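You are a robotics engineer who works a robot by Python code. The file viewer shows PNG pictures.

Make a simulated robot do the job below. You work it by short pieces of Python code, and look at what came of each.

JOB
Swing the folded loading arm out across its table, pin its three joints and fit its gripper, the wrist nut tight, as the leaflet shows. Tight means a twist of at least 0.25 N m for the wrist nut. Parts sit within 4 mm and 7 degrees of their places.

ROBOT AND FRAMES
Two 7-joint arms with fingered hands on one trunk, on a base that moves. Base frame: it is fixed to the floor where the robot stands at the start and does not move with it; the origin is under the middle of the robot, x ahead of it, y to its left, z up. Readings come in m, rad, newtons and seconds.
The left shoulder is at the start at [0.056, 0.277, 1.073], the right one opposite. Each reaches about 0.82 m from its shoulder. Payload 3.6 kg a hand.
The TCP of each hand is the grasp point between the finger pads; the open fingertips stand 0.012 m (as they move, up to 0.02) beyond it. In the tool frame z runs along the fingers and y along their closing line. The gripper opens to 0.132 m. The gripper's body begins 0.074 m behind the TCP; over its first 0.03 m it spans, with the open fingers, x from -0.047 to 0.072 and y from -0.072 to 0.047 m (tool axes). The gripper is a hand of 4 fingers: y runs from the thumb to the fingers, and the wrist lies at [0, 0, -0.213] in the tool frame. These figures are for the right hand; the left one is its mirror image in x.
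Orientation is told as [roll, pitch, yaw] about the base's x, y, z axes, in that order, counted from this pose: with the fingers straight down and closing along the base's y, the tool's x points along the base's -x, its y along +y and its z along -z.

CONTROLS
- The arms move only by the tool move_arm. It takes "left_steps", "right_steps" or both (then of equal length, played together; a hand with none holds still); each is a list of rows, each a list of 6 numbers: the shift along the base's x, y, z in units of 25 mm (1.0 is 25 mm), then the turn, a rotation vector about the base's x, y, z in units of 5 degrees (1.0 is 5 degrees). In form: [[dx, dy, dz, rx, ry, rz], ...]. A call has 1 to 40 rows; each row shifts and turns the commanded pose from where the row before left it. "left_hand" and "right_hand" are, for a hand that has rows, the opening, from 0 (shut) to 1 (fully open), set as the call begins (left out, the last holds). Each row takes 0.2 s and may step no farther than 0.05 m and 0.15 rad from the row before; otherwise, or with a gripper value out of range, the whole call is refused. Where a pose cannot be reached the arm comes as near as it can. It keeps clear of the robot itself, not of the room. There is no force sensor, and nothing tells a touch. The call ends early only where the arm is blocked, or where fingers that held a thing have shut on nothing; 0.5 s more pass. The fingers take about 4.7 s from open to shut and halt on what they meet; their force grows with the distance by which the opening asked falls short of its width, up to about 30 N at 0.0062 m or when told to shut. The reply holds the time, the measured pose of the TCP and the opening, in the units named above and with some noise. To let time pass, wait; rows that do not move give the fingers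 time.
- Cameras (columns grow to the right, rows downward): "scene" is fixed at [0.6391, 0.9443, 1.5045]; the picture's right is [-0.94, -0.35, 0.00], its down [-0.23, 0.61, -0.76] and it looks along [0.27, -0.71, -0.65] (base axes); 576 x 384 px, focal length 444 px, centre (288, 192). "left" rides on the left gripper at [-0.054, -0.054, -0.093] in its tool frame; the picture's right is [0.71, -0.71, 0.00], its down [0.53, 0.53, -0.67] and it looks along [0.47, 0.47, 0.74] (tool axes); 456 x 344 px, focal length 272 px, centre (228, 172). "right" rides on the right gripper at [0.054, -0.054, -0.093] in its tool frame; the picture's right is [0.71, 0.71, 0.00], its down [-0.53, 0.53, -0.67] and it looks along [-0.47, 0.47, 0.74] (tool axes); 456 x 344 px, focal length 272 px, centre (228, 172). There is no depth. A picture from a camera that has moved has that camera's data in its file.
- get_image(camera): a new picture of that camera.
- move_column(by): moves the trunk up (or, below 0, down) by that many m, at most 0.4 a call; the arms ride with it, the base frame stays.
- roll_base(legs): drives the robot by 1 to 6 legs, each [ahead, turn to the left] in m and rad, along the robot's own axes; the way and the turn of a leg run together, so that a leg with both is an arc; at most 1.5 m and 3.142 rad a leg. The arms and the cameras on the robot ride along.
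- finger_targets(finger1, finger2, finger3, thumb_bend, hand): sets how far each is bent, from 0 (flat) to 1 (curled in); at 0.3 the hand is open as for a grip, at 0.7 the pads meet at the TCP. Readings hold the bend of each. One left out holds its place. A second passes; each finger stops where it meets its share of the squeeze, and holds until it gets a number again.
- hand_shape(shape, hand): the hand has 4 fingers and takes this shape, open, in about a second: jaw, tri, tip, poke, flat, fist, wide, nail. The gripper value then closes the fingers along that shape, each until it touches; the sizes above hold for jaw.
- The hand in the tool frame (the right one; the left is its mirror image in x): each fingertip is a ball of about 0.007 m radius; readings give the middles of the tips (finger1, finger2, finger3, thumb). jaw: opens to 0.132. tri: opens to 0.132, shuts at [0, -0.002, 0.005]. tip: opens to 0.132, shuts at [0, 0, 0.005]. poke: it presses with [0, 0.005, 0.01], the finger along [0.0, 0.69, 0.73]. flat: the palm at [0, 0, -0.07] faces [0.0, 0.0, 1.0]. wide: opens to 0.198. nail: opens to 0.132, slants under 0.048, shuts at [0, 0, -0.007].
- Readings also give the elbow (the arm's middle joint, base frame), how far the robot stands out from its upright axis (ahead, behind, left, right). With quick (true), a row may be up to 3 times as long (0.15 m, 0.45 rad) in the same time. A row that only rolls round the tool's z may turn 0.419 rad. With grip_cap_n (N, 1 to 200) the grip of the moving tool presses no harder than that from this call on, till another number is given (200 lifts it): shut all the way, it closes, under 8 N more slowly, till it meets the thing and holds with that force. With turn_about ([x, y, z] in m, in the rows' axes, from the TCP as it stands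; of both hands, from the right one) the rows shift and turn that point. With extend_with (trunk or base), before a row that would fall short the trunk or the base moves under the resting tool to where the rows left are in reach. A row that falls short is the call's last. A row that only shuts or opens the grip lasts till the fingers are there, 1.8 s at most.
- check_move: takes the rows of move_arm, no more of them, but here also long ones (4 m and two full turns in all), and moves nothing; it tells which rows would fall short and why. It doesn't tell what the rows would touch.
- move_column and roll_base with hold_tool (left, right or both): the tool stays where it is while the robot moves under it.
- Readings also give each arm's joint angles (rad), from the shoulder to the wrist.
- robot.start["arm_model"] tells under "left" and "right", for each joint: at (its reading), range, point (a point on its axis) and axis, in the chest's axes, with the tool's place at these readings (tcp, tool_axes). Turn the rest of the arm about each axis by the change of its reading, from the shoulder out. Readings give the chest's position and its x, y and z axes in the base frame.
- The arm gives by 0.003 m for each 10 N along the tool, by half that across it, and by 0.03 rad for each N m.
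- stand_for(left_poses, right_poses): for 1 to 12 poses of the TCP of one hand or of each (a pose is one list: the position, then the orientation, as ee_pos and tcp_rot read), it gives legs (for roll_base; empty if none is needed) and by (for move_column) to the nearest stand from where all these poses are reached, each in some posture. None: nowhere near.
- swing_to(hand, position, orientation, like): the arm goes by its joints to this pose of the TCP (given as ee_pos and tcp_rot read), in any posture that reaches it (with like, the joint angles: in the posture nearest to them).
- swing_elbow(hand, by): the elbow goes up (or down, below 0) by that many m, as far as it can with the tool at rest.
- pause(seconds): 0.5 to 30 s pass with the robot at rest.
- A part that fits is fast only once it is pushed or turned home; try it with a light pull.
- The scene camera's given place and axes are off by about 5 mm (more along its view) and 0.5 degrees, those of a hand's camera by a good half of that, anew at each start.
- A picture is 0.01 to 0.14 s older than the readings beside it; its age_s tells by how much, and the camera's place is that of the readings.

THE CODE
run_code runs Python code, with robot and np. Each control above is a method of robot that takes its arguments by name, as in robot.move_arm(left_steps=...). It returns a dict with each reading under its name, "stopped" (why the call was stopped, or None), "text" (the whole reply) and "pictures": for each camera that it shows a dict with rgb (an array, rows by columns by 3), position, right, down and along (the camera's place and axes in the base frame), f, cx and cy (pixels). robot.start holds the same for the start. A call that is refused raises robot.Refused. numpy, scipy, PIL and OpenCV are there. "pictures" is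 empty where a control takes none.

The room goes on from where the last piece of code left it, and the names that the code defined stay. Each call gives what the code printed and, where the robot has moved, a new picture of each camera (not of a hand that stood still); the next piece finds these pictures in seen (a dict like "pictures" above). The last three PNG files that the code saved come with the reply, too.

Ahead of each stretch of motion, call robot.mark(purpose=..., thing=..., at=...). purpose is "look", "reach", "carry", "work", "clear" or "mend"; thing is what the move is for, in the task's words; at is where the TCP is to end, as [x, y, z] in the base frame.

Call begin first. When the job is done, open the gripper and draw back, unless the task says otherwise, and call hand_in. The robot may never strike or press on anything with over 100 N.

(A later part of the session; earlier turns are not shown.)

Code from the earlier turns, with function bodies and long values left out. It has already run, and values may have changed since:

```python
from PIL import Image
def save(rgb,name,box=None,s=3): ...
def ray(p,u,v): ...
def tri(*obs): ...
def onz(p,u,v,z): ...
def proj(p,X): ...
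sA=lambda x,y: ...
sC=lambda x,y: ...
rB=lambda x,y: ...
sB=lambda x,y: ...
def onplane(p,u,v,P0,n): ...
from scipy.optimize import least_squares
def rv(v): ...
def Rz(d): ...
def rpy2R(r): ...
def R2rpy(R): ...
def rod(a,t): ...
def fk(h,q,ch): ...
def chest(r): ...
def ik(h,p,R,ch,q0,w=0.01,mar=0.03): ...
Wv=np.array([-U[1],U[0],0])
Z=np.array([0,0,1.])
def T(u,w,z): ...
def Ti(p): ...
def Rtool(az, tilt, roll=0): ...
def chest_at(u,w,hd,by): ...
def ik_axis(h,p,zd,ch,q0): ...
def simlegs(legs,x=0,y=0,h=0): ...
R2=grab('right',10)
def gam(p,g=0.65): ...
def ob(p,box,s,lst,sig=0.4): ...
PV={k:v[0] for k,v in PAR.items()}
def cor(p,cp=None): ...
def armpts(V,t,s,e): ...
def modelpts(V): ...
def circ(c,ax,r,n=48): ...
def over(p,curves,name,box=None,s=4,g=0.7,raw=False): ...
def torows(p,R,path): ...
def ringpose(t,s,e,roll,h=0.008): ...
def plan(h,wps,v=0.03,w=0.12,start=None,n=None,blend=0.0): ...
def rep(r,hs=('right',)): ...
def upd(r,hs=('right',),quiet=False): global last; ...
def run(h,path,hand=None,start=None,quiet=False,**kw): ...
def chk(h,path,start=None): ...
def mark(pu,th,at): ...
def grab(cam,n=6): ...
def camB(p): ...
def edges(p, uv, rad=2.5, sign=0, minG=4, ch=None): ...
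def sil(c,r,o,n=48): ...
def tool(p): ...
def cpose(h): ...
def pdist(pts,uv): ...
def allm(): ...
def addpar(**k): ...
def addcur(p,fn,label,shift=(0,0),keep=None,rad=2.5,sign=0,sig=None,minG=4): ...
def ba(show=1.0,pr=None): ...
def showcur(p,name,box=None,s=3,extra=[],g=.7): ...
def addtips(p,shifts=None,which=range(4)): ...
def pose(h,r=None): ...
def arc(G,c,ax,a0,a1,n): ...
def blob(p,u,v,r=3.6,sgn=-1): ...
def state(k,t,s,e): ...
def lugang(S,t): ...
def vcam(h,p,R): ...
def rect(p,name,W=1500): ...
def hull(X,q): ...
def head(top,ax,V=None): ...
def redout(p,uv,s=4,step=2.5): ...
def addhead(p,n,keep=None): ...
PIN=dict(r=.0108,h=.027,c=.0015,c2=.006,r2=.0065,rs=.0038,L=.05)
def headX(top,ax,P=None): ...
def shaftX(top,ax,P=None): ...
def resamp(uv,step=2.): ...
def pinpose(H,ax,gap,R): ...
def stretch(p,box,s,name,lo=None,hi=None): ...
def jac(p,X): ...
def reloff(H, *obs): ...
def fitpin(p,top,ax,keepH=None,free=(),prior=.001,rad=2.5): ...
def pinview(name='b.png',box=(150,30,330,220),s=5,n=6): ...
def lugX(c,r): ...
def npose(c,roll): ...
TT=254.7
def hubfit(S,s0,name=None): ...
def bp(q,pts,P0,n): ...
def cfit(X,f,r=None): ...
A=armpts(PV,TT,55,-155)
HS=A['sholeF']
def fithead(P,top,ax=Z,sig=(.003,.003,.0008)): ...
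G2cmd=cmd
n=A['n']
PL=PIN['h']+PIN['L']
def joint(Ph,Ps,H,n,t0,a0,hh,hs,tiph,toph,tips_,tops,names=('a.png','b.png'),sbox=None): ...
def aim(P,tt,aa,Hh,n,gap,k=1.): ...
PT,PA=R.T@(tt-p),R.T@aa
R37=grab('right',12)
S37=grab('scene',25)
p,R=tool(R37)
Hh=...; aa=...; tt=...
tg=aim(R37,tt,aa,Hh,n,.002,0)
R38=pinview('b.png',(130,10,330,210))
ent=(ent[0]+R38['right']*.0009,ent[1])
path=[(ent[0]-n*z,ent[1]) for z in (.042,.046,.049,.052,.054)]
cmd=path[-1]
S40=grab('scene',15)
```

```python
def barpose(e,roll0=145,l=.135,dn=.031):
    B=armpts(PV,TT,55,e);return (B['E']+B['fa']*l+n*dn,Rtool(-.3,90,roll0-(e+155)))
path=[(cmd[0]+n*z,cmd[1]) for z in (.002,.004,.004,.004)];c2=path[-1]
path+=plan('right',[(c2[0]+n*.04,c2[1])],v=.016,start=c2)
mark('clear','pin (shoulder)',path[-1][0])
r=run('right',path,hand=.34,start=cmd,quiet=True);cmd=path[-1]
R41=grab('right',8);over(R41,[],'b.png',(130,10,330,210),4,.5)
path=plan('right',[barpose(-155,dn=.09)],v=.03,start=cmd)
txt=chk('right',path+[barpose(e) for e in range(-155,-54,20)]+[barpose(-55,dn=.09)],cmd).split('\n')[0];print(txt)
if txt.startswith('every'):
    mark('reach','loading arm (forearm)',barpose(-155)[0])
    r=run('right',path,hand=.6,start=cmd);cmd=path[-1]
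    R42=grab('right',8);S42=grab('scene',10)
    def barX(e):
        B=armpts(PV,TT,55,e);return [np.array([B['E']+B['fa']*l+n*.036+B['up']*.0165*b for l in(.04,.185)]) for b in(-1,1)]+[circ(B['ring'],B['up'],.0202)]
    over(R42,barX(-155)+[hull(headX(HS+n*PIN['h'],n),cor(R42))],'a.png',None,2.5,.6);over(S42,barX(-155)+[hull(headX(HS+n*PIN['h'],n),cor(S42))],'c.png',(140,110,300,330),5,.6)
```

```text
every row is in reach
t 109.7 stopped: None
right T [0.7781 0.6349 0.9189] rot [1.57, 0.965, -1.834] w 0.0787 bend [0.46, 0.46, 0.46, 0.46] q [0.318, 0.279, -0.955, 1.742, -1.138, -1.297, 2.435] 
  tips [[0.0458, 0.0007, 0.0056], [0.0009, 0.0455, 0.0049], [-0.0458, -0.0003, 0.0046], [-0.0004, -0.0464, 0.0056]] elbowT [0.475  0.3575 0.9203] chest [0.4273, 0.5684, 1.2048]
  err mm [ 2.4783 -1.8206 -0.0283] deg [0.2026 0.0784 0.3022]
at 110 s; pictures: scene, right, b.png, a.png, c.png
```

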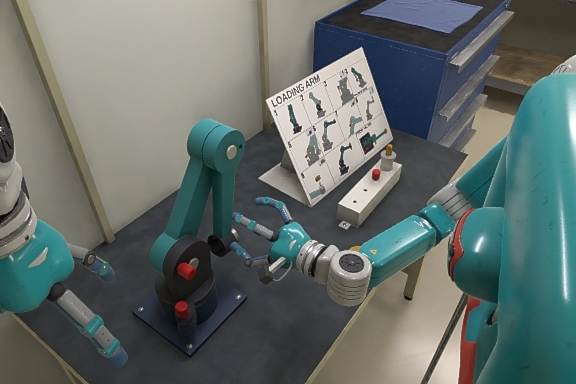

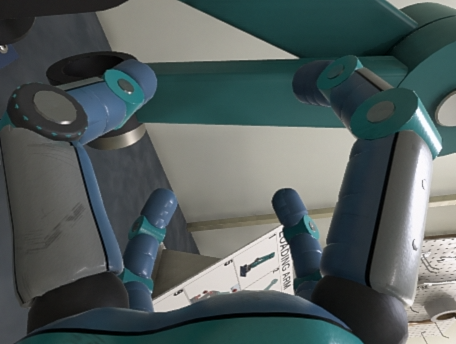

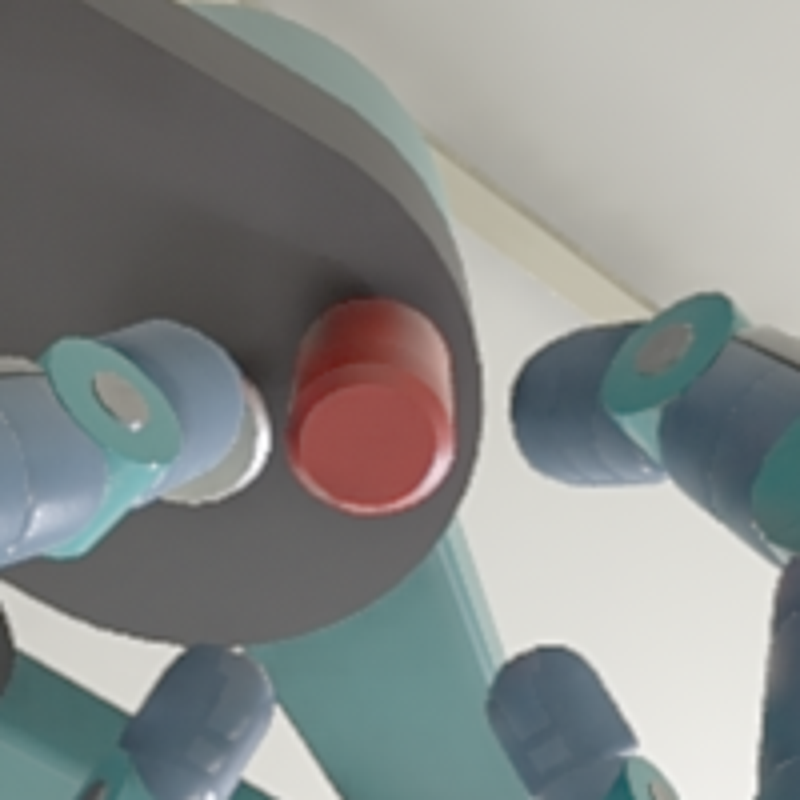

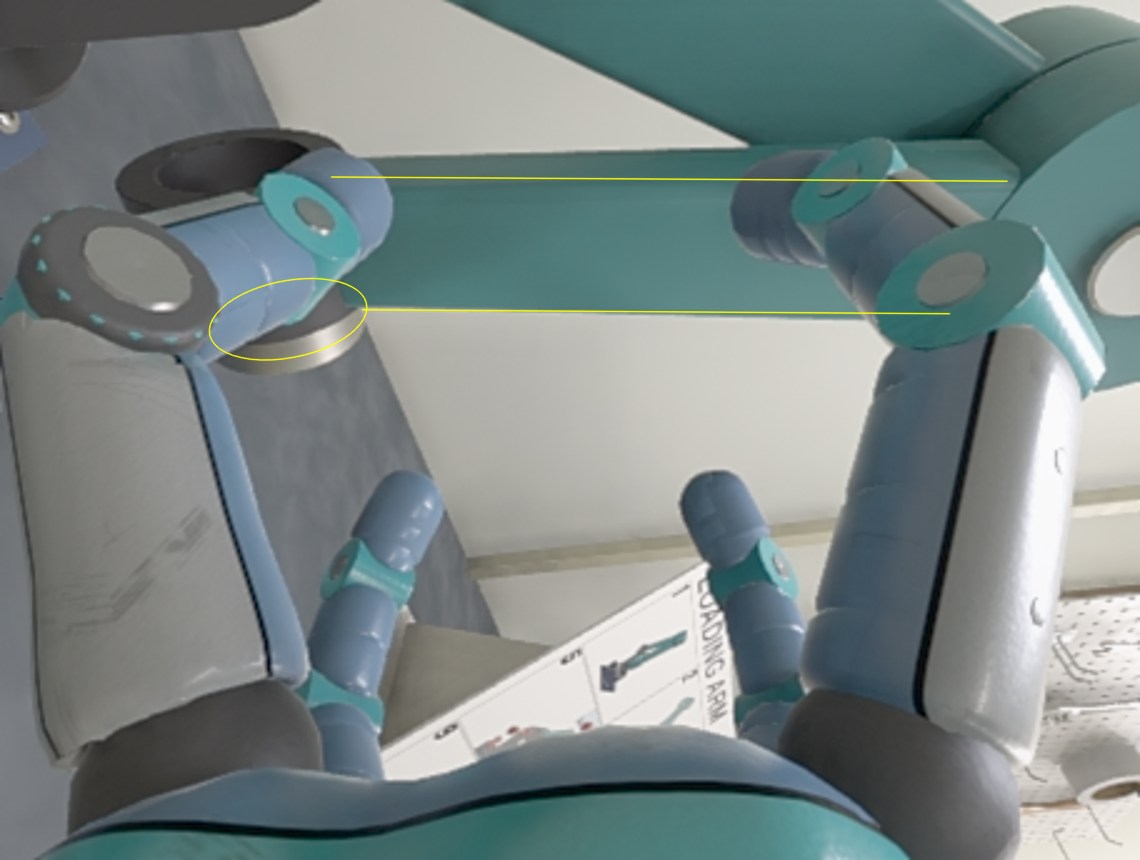

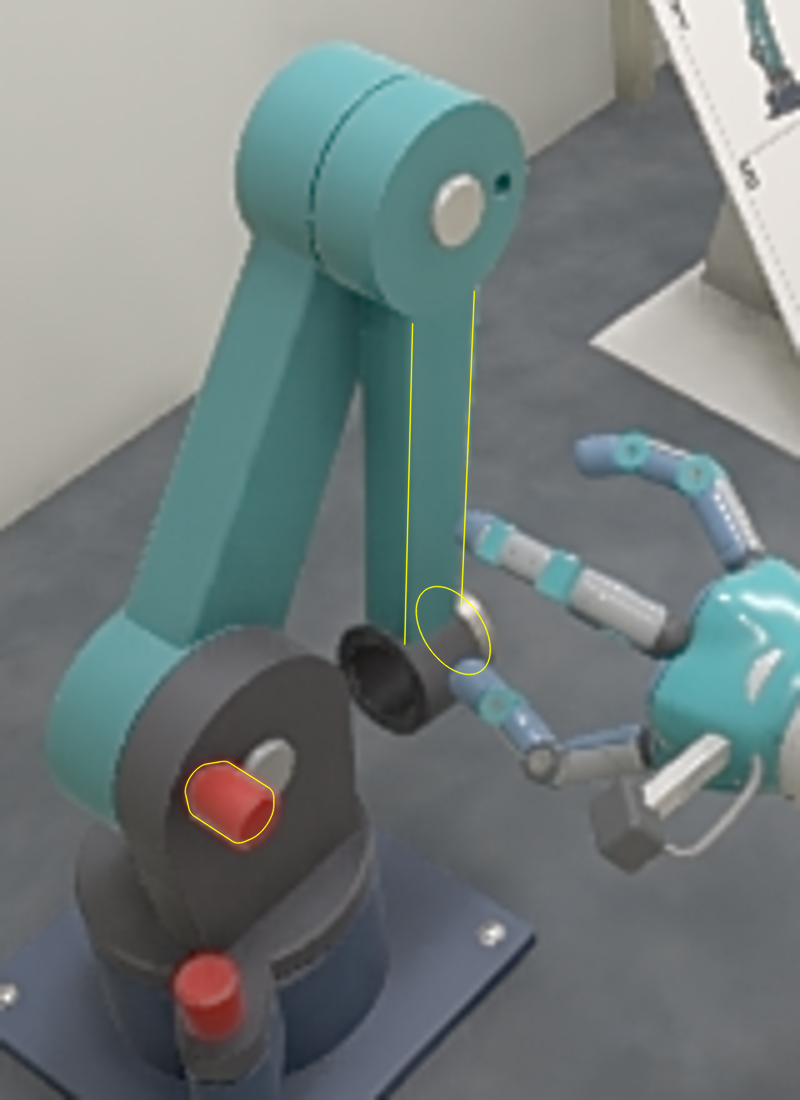

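```python
off=T(-.001,0.0005,0)
gb=barpose(-155.3);gb=(gb[0]+off,gb[1])
path=plan('right',[gb],v=.018,start=cmd)
r=run('right',path,start=cmd,quiet=True);cmd=path[-1]
r=upd(robot.move_arm(right_steps=[[0]*6],right_hand=0.0,grip_cap_n=26))
R43=grab('right',4)
Ex=A['E']+off
mark('work','loading arm (forearm)',arc(gb,Ex,n,0,100,3)[-1][0])
path=arc(gb,Ex,n,0,22,7)
r=run('right',path,start=cmd);cmd=path[-1]
R44=grab('right',4);Image.fromarray(np.hstack([over(s_,[],None,None,1.7) for s_ in (R43,R44)])).save('a.png')
Image.fromarray(np.hstack([over(s_,[hull(headX(HS+n*PIN['h'],n),cor(s_))],None,(170,255,205,285),14,.5) for s_ in (S40,S42)])).save('b.png')
```

```text
t 113.1 stopped: None
right T [0.8366 0.6363 0.9187] rot [1.577, 0.964, -1.832] w 0.0456 bend [0.56, 0.57, 0.58, 0.57] q [0.426, 0.276, -0.888, 1.585, -1.07, -1.208, 2.494] 
  tips [[0.0302, 0.0012, 0.0044], [-0.0003, 0.0291, 0.005], [-0.0281, -0.0004, 0.0045], [0.0, -0.0273, 0.0035]] elbowT [0.504  0.3717 0.9322] chest [0.4278, 0.5682, 1.2047]
t 114.9 stopped: None
right T [0.8355 0.5891 0.918 ] rot [1.568, 0.6, -1.831] w 0.0459 bend [0.56, 0.57, 0.58, 0.56] q [0.401, 0.442, -0.922, 1.71, -0.998, -1.229, 2.169] 
  tips [[0.0302, 0.0012, 0.0044], [-0.0003, 0.0291, 0.005], [-0.0266, -0.0001, 0.0044], [-0.001, -0.0279, 0.0038]] elbowT [0.5123 0.3227 0.9449] chest [0.4285, 0.5687, 1.2062]
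  err mm [ 2.1653  3.393  -0.1422] deg [1.0989 0.0379 0.4551]
at 115 s; pictures: scene, right, a.png, b.png
```

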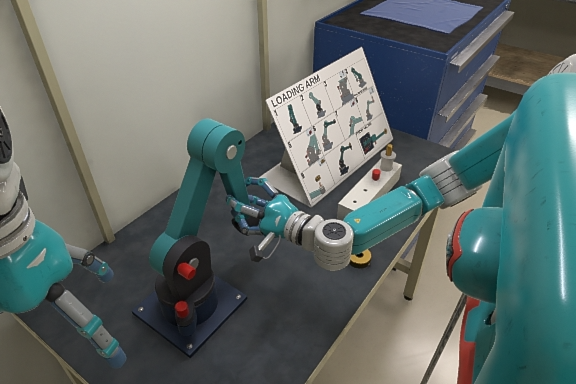

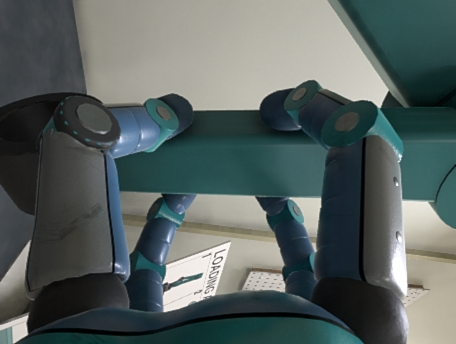

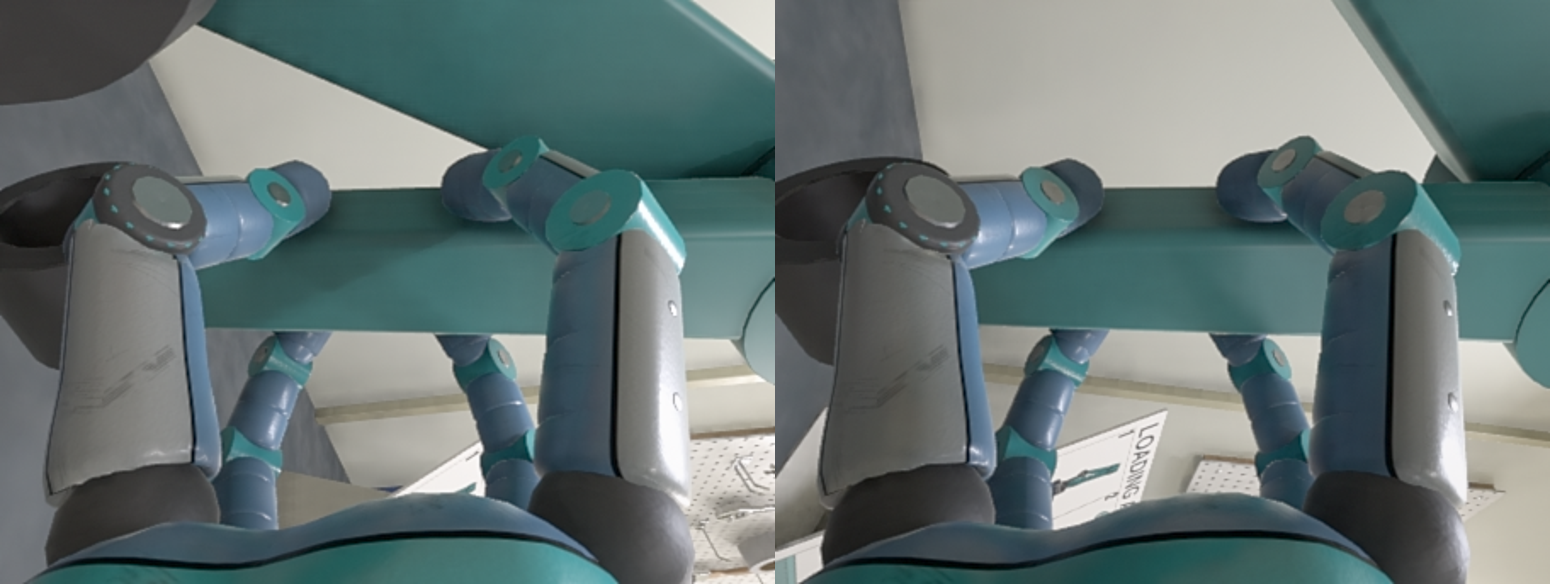

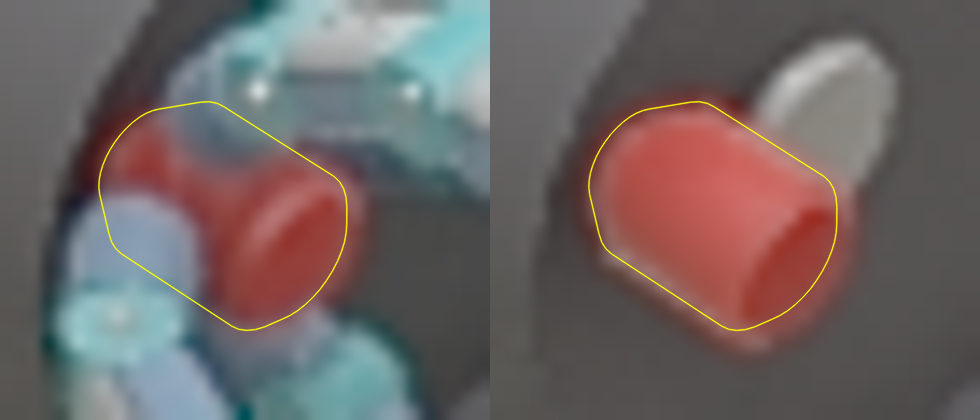

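```python
path=arc(gb,Ex,n,22,98,16)
r=run('right',path,start=cmd);cmd=path[-1]
R45=grab('right',4);S45=grab('scene',20);print(hubfit(S45,55.2))
B=armpts(PV,TT,55,-59)
over(S45,[circ(B['W']+B['up']*.0285,B['up'],.0202),circ(B['eholeF'],n,.0045),circ(B['ecapF'],n,.013)],'a.png',(175,50,335,190),7,.7);save(gam(S45,.7),'b.png',(175,50,335,190),7)
```

```text
t 118.6 stopped: None
right T [0.8341 0.4793 1.0408] rot [1.556, -0.721, -1.825] w 0.0459 bend [0.56, 0.57, 0.58, 0.56] q [0.588, 1.012, -1.007, 2.22, -0.571, -1.454, 0.881] 
  tips [[0.0297, -0.0006, 0.0055], [-0.0003, 0.0291, 0.005], [-0.0266, -0.0001, 0.0044], [-0.001, -0.0279, 0.0038]] elbowT [0.5613 0.1955 1.0697] chest [0.4286, 0.5684, 1.2058]
  err mm [ 1.09    1.8903 -4.7077] deg [1.3959 0.6203 0.3377]
(np.float64(54.729633232374006), 25, np.float64(0.189447026083218))
at 119 s; pictures: scene, right, a.png, b.png
```

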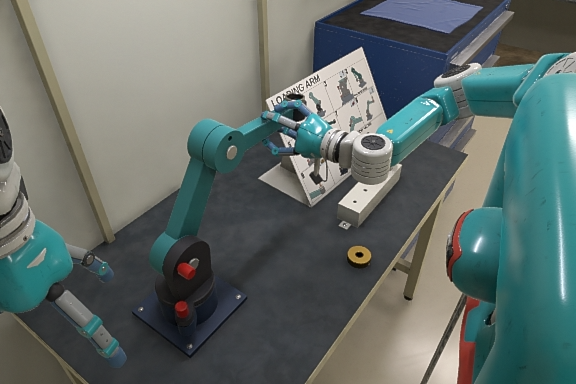

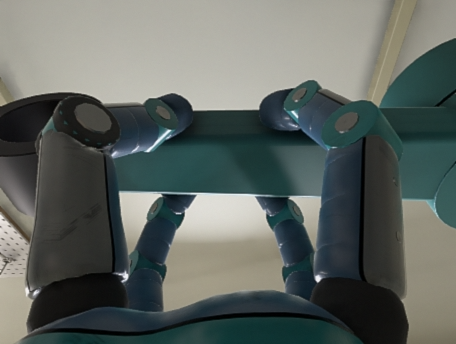

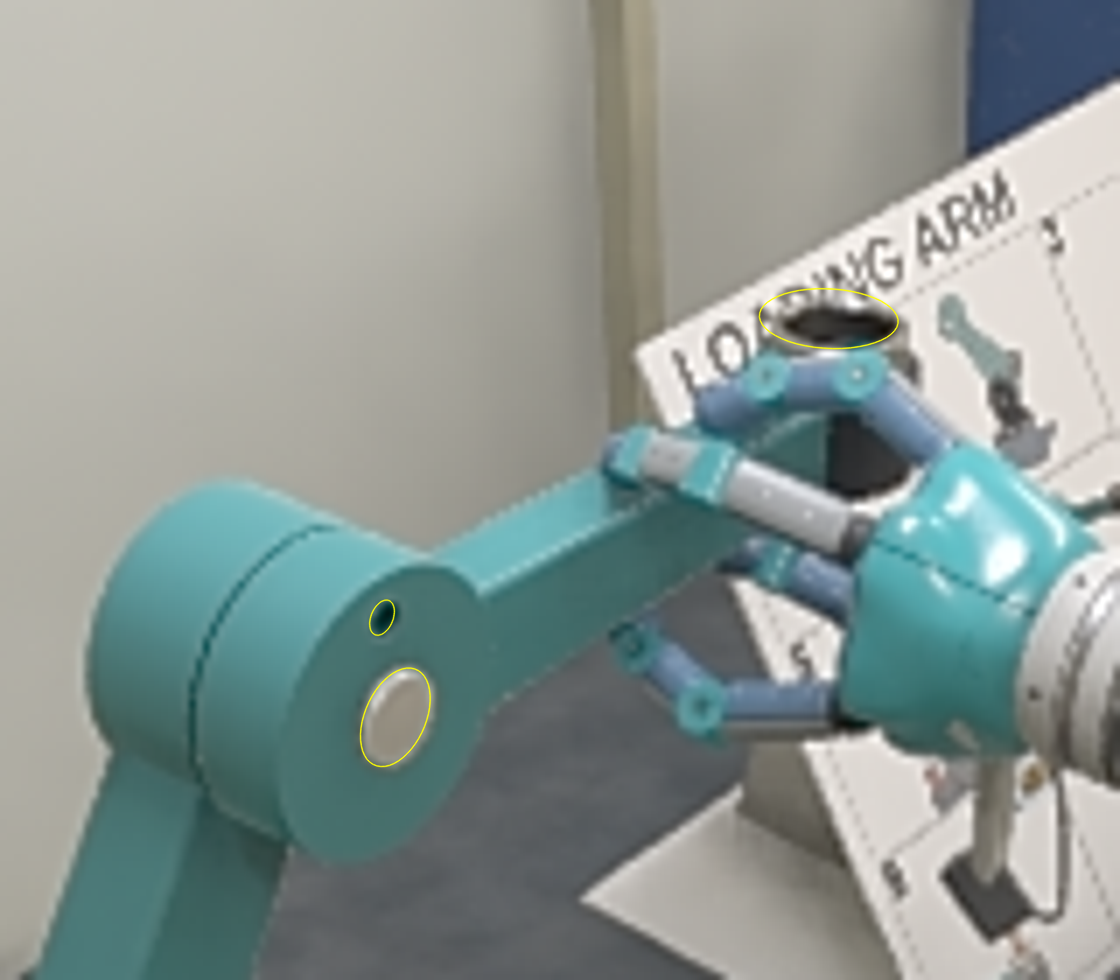

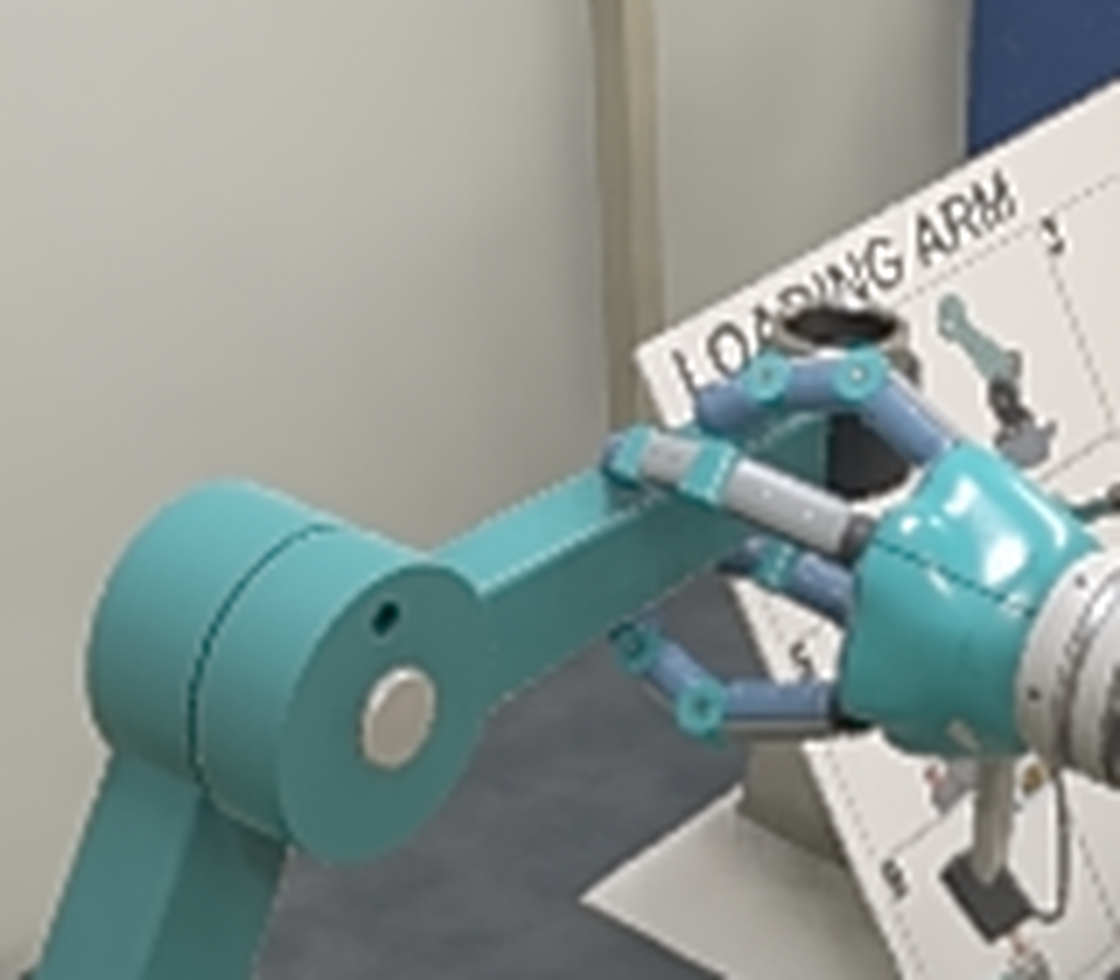

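```python
def fa_scene(S,uv,s):
    o=least_squares(lambda x:proj(cor(S),(lambda B:B['W']+B['up']*.0285+B['fa']*x[1])(armpts(PV,TT,s,x[0])))-uv,[-58,0.]);return o.x
print(fa_scene(S45,(175+838/7,50+326/7),54.73))
def fa_hand(P):
    q=cor(P);out=[]
    for (x0,y0,x1,y1),dn in [((196,110.5,258,109.6),.012),((125,191.5,315,196.3),.036)]:
        pts=edges(P,np.c_[np.linspace(x0,x1,40),np.linspace(y0,y1,40)],2.5,minG=25);X=bp(q,pts,A['S']+n*dn,n)
        k=np.polyfit(X@A['f'],X[:,2],1);out.append((np.degrees(np.arctan(k[0])),np.polyval(k,(X@A['f']).mean())))
    return np.array(out)
print(fa_hand(R45))
m=allm();B0=armpts(PV,PV['t0'],PV['s0'],-55)
over(R2,[circ(B0['eholeF']-B0['n']*(PV['dE']+PV['dB']),B0['n'],.0045)],'a.png',(135,205,185,260),14,.7);
```

```text
[-59.7331   0.0037]
[[-2.6193  1.0271]
 [-5.5823  1.0574]]
at 119 s; pictures: a.png
```

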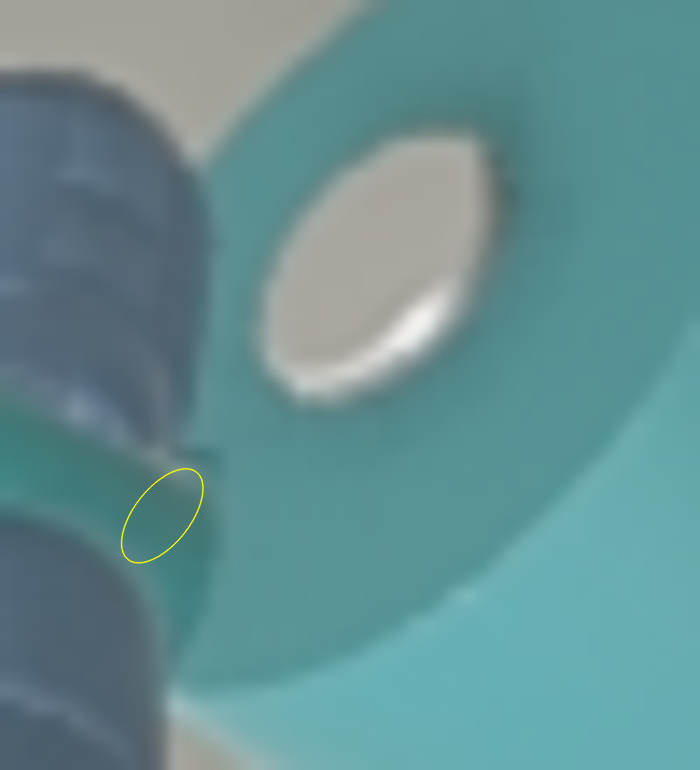

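```python
path=arc(gb,Ex,n,98,102.1,4)
r=run('right',path,start=cmd);cmd=path[-1]
R46=grab('right',4);fh=fa_hand(R46);print(fh,fh.mean(0));S46=grab('scene',12);print(hubfit(S46,55))
if abs(fh.mean(0)[0]+.1)<.6:
    mark('clear','loading arm (forearm)',cmd[0]+n*.06)
    path=[(cmd[0]-Z*.002,cmd[1]),(cmd[0]-Z*.003,cmd[1])]+[(cmd[0]-Z*.003,cmd[1])]*3
    r=run('right',path,hand=.62,start=cmd);cmd=path[-1]
    S47=grab('scene',12);print(hubfit(S47,55));R47=grab('right',4)
    B=armpts(PV,TT,54.8,-55)
    Image.fromarray(np.hstack([over(s_,[circ(B['W']+B['up']*.0285,B['up'],.0202)],None,(260,65,325,130),9,.7) for s_ in (S46,S47)])).save('b.png')
```

```text
t 119.9 stopped: None
right T [0.8349 0.4791 1.0503] rot [1.557, -0.793, -1.822] w 0.0459 bend [0.57, 0.57, 0.58, 0.56] q [0.614, 1.03, -1.009, 2.239, -0.541, -1.468, 0.805] 
  tips [[0.0297, -0.0006, 0.0055], [-0.0003, 0.0291, 0.005], [-0.0266, -0.0001, 0.0044], [-0.001, -0.0279, 0.0038]] elbowT [0.565  0.1945 1.0751] chest [0.4282, 0.5683, 1.2058]
  err mm [ 0.4834  0.4713 -4.7285] deg [1.3499 0.5698 0.2708]
[[ 1.7151  1.0371]
 [-1.3999  1.0679]] [0.1576 1.0525]
(np.float64(54.7446760469038), 25, np.float64(0.18817135364715734))
t 121.3 stopped: None
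right T [0.8347 0.4771 1.0528] rot [1.569, -0.814, -1.83] w 0.0815 bend [0.45, 0.45, 0.46, 0.45] q [0.616, 1.037, -1.011, 2.238, -0.545, -1.464, 0.792] 
  tips [[0.0477, -0.0004, 0.0056], [-0.0005, 0.048, 0.0049], [-0.0473, 0.0, 0.0058], [-0.0004, -0.0481, 0.0051]] elbowT [0.5649 0.1927 1.0817] chest [0.4268, 0.5666, 1.2052]
  err mm [ 1.0005 -1.5719 -0.1351] deg [0.2651 0.1299 0.1792]
(np.float64(54.785902520309385), 26, np.float64(0.16331063388590486))
at 121 s; pictures: scene, right, b.png
```

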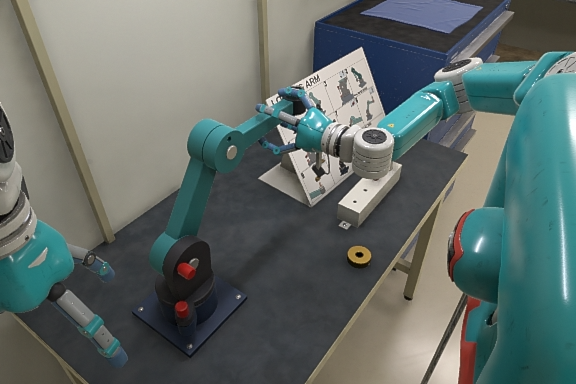

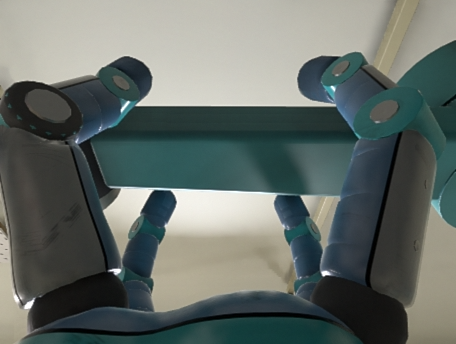

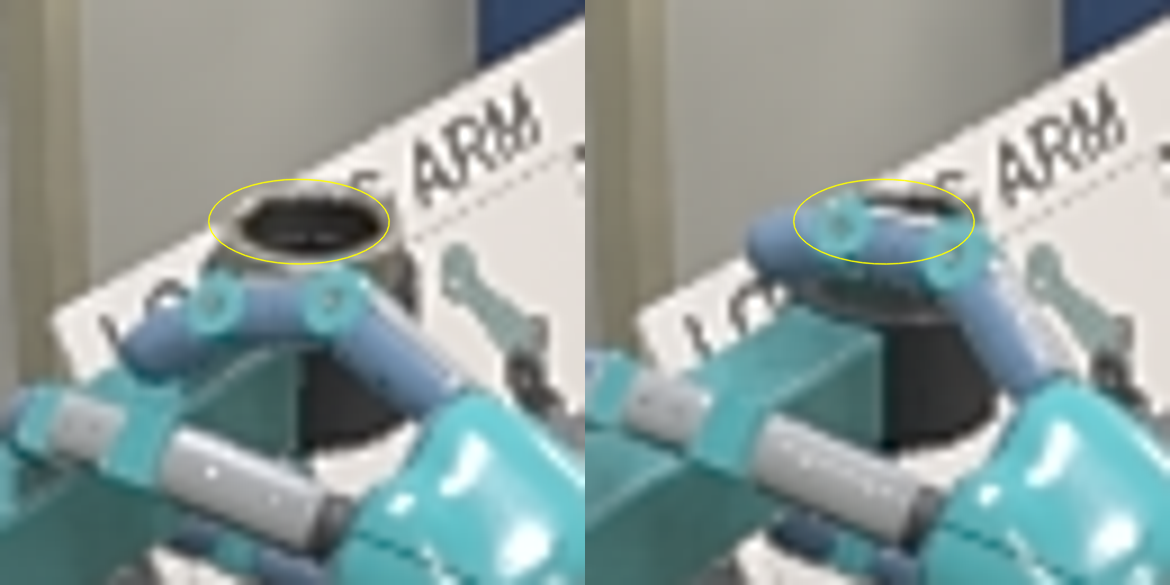

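```python
p,R=cmd;g3=(G2cmd[0]-Wv*.0552,G2cmd[1])
p1=plan('right',[(p+n*.05,R)],v=.022,start=cmd)
p2=plan('right',[(T(.755,.41,1.0),Rtool(0,68,45)),(T(.735,.25,.89),Rtool(0,15,47)),(g3[0]+Z*.05,g3[1])],v=.03,w=.125,start=p1[-1],blend=1.5)
txt=chk('right',p1+p2,cmd).split('\n')[0];print(txt,len(p2))
if txt.startswith('every'):
    r=run('right',p1,start=cmd,quiet=True);cmd=p1[-1];R48=grab('right',6)
    mark('reach','pin (elbow)',g3[0])
    r=run('right',p2,hand=.31,start=cmd);cmd=p2[-1]
    R49=grab('right',8);S49=grab('scene',20)
    over(R49,[hull(headX(g3[0]+Z*.0065+T(-.001,-.0016,0),Z),cor(R49))],'a.png',None,2.5,.8)
    over(S49,[circ(B['W']+B['up']*.0285,B['up'],.0202),circ(B['eholeF'],n,.0045),circ(B['ecapF'],n,.013)],'b.png',(175,50,335,190),7,.7)
    over(R48,barX(-55)+[circ(B['W']-B['up']*.018,B['up'],.024),circ(B['E']+n*PV['dE'],n,.04)],'c.png',None,2.5,.7)
```

```text
every row is in reach 16
t 126.3 stopped: None
right T [0.7264 0.1904 0.8332] rot [-0.001, 0.004, -1.102] w 0.041 bend [0.58, 0.58, 0.58, 0.58] q [0.257, 1.482, -0.67, 1.641, 1.456, -1.143, -0.291] 
  tips [[0.0268, -0.0002, 0.0047], [0.0001, 0.027, 0.0052], [-0.0272, -0.0002, 0.0049], [0.0002, -0.0268, 0.0046]] elbowT [0.4784 0.1036 1.1685] chest [0.4266, 0.5663, 1.2049]
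  err mm [-0.2696 -1.2112 -0.9524] deg [ 0.1169  0.1839 -0.125 ]
at 126 s; pictures: scene, right, a.png, b.png, c.png
```

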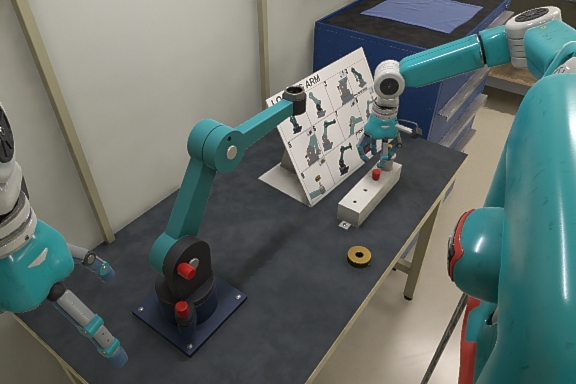

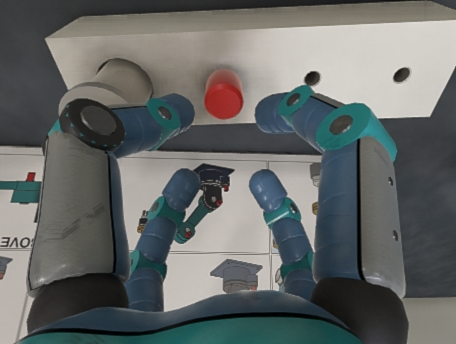

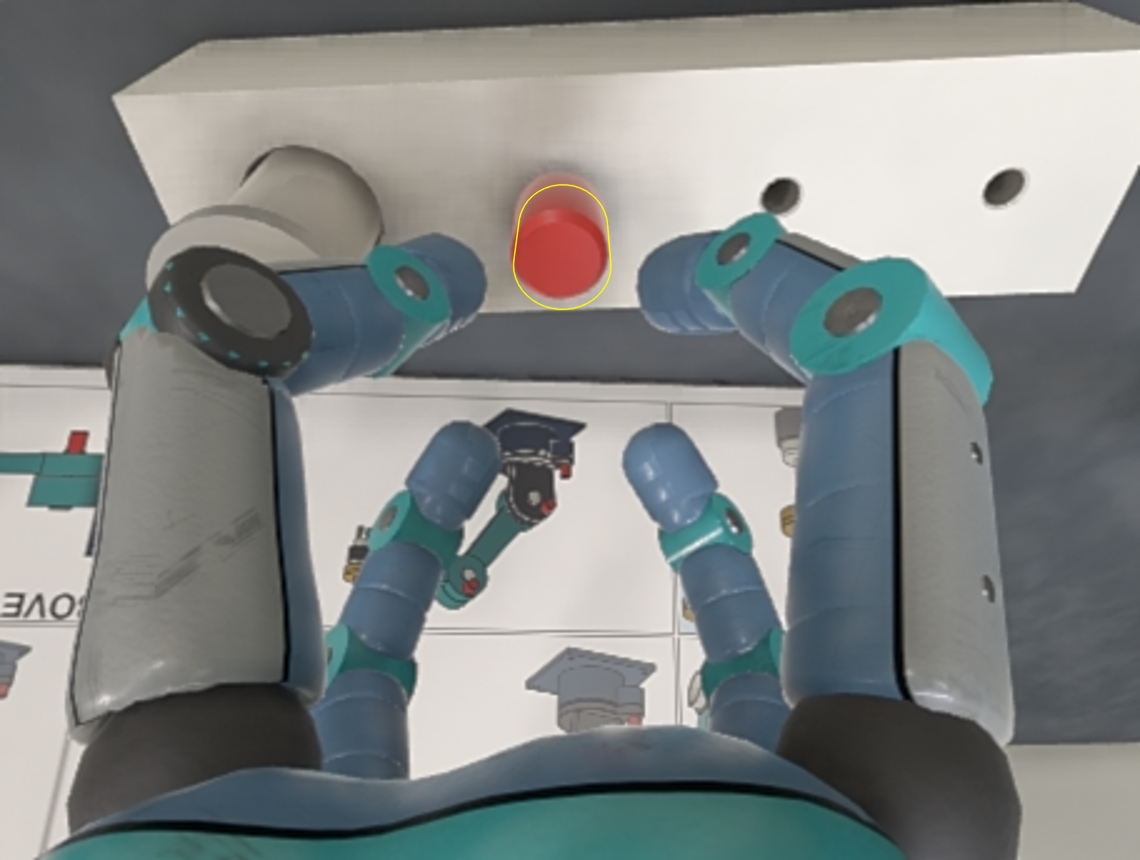

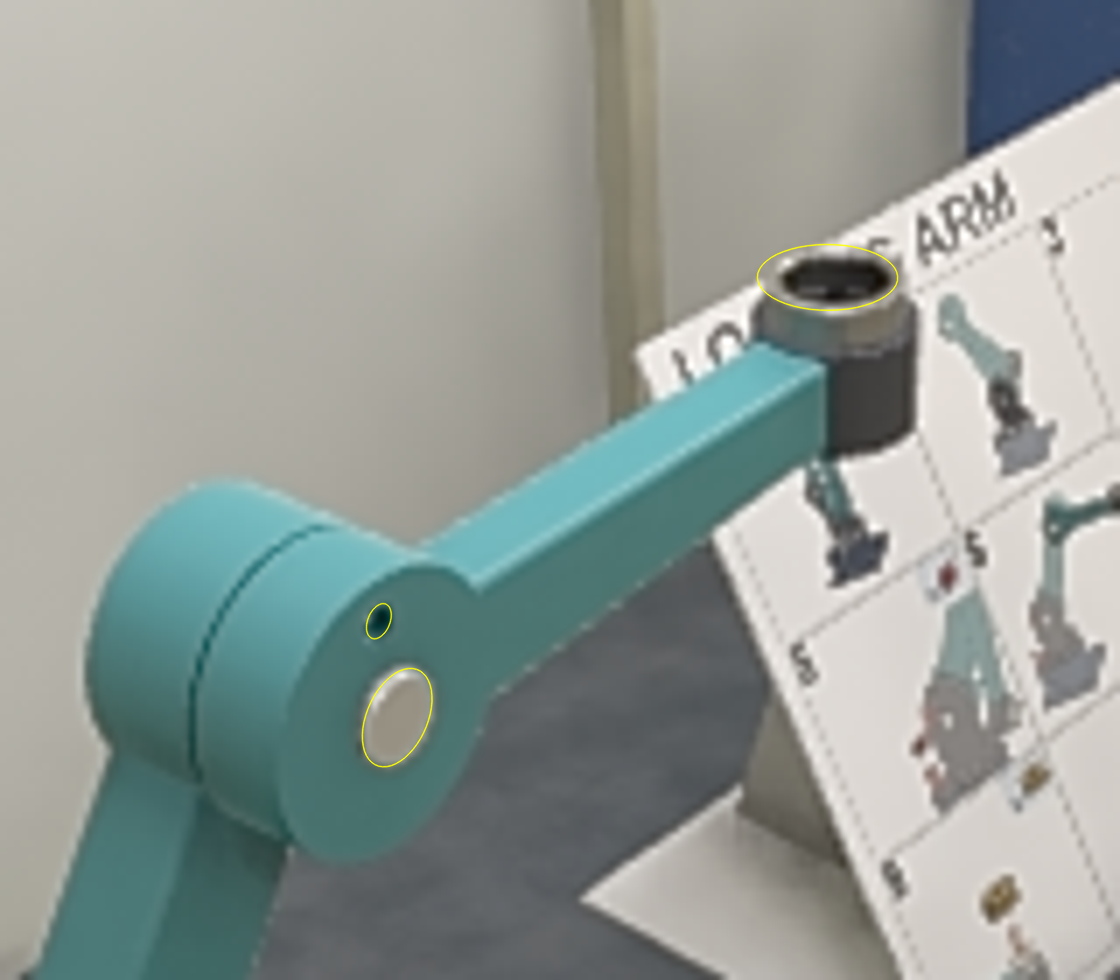

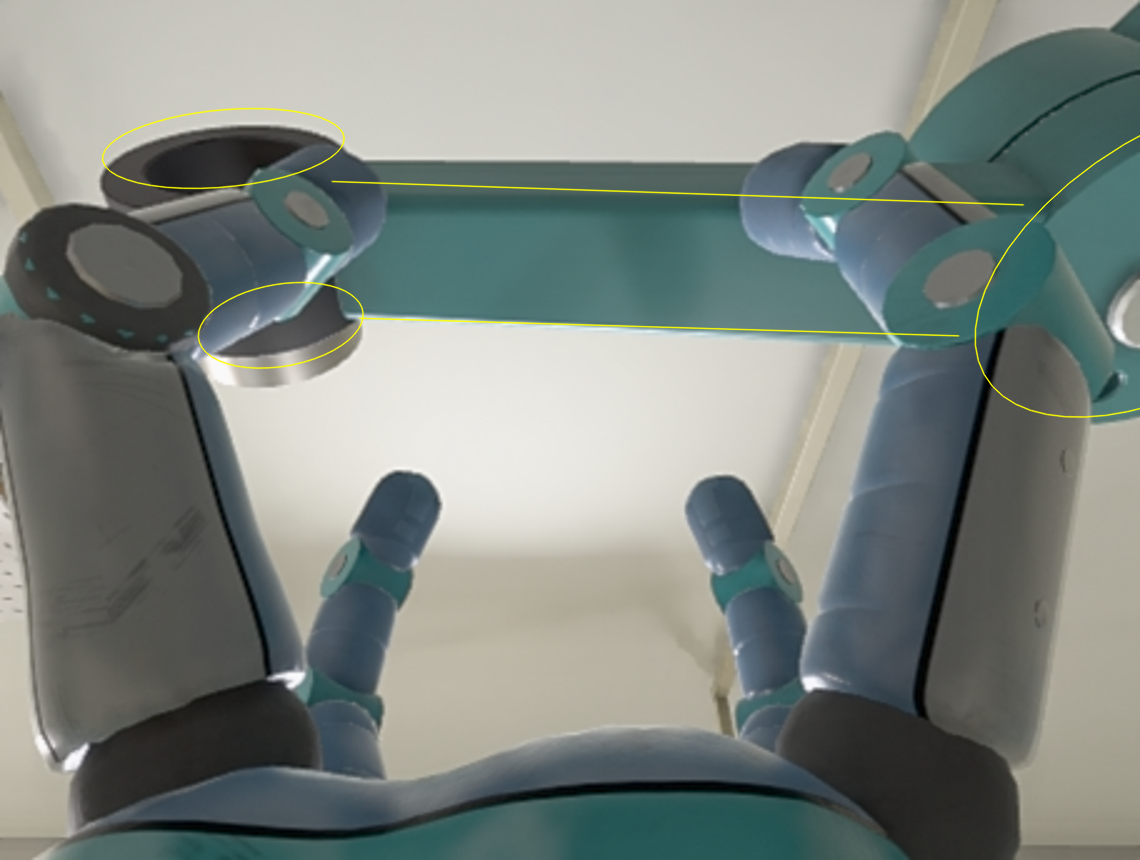

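```python
g3=(g3[0]+T(-.002,-.0008,.0005),g3[1])
path=plan('right',[g3],v=.015,start=cmd)
r=run('right',path,start=cmd,quiet=True);cmd=path[-1]
R50=grab('right',8);p,R=tool(R50)
t3=fithead(R50,p+Z*.006,sig=(.002,.003,.001));d=Ti(t3-p);print(d)
over(R50,[hull(headX(t3,Z),cor(R50)),circ(p+Z*.006,Z,.0086)],'a.png',(130,60,330,240),4,.8);
if np.hypot(*d[:2])<.002:
    r=upd(robot.move_arm(right_steps=[[0]*6],right_hand=0.0,grip_cap_n=26))
    HE=B['eholeF'];mark('carry','pin (elbow)',HE+n*.022)
    path=plan('right',[(cmd[0]+Z*.064,cmd[1])],v=.016,start=cmd)
    r=run('right',path,start=cmd);cmd=path[-1]
    R51=grab('right',10);save(gam(R51,.9),'b.png',None,2.5)
```

```text
[-0.0007  0.0003  0.0043]
t 129.7 stopped: None
right T [0.7246 0.1886 0.783 ] rot [-0.004, 0.002, -1.103] w 0.0167 bend [0.64, 0.66, 0.68, 0.65] q [0.251, 1.374, -0.714, 1.545, 1.377, -1.094, -0.312] 
  tips [[0.0174, -0.0003, 0.0054], [0.0001, 0.0131, 0.0051], [-0.0114, -0.0001, 0.0045], [0.0003, -0.0145, 0.005]] elbowT [0.4831 0.1113 1.1366] chest [0.4266, 0.5662, 1.2049]
t 131.6 stopped: None
right T [0.7266 0.1902 0.8473] rot [-0.003, 0.002, -1.103] w 0.0168 bend [0.64, 0.66, 0.68, 0.65] q [0.248, 1.511, -0.648, 1.672, 1.473, -1.159, -0.279] 
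  tips [[0.0174, -0.0003, 0.0054], [0.0001, 0.0131, 0.0051], [-0.0102, -0.0004, 0.0041], [0.0003, -0.0145, 0.005]] elbowT [0.4787 0.1006 1.1801] chest [0.4267, 0.5662, 1.2049]
  err mm [ 1.0041  0.3182 -1.1363] deg [-0.0585  0.1811 -0.2299]
at 132 s; pictures: scene, right, a.png, b.png
```

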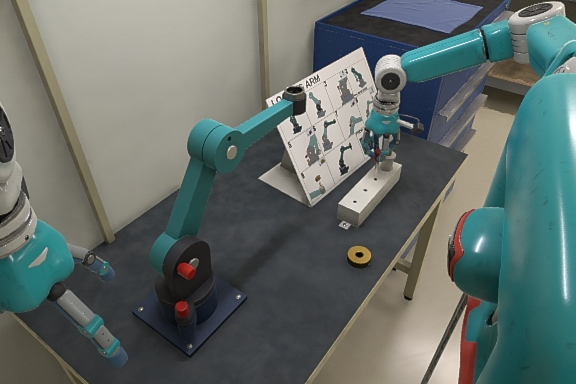

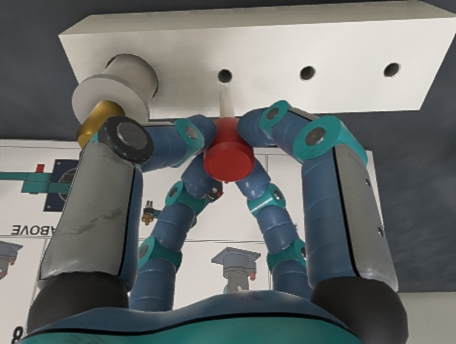

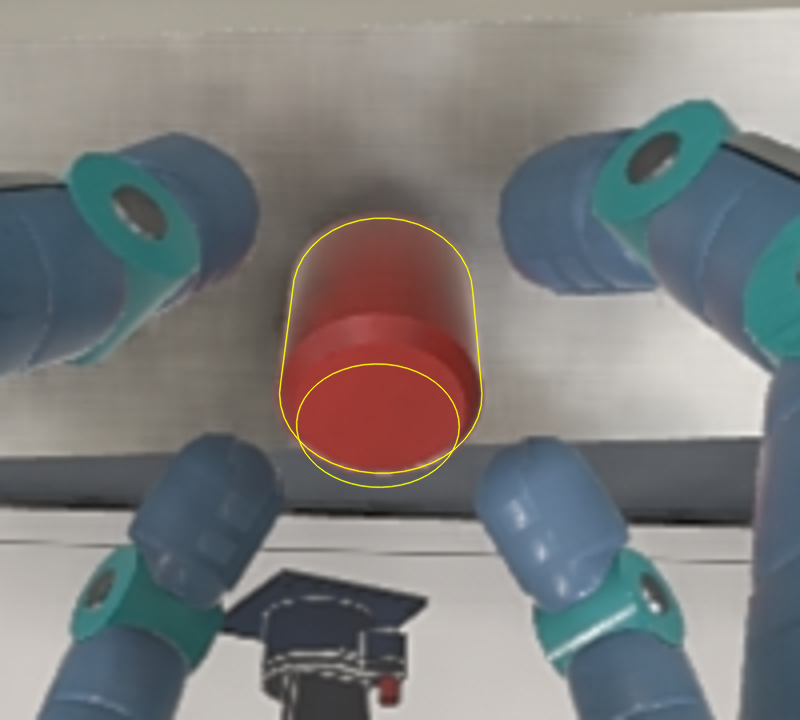

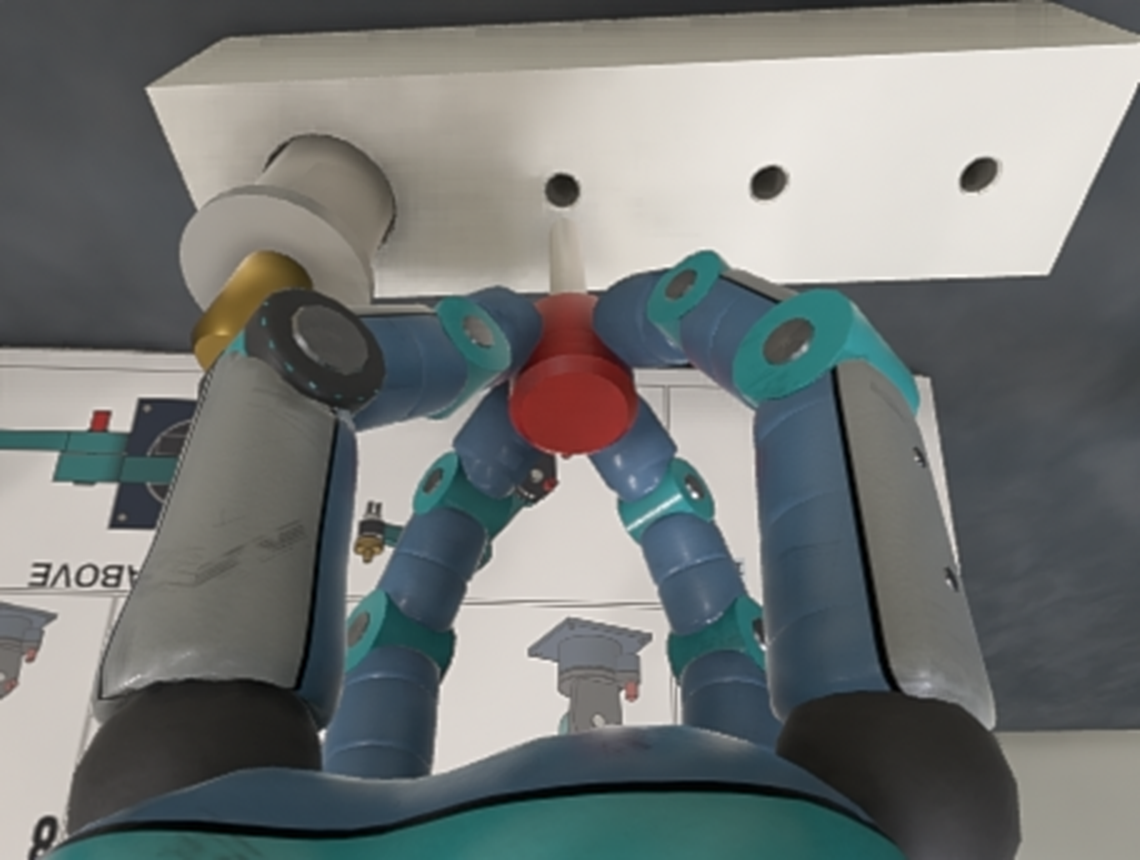

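```python
Ri=Rtool(.5,90,92);tg=(HE+n*(.016+PL-.006),Ri)
path=plan('right',[(T(.725,.27,.88),Rtool(0,8,52)),(T(.735,.47,.975),Rtool(0,45,72)),(T(.73,.595,1.062),Rtool(0,86,90)),tg],v=.035,w=.125,start=cmd,blend=1.2)
txt=chk('right',path+[(HE+n*.018,Ri)],cmd).split('\n')[0];print(len(path),txt)
if txt.startswith('every'):
    r=run('right',path,start=cmd);cmd=path[-1]
    R52=grab('right',10);S52=grab('scene',25)
    save(gam(R52,.6),'a.png',(130,10,330,210),5);save(gam(S52,.7),'b.png',(215,120,305,195),12);stretch(R52,(200,60,250,125),14,'c.png')
```

```text
18 every row is in reach
t 135.7 stopped: None
right T [0.7485 0.6116 1.0782] rot [1.573, 0.037, -1.819] w 0.0168 bend [0.64, 0.66, 0.68, 0.65] q [0.515, 0.398, -0.942, 2.265, -0.867, -1.644, 1.094] 
  tips [[0.0174, -0.0003, 0.0054], [0.0001, 0.0131, 0.0051], [-0.0126, 0.0005, 0.0034], [0.0003, -0.0145, 0.005]] elbowT [0.5398 0.3474 0.9582] chest [0.4267, 0.5662, 1.2053]
  err mm [ 2.6994 -0.4053 -0.178 ] deg [ 0.0893 -0.0068  0.333 ]
at 136 s; pictures: scene, right, a.png, b.png, c.png
```

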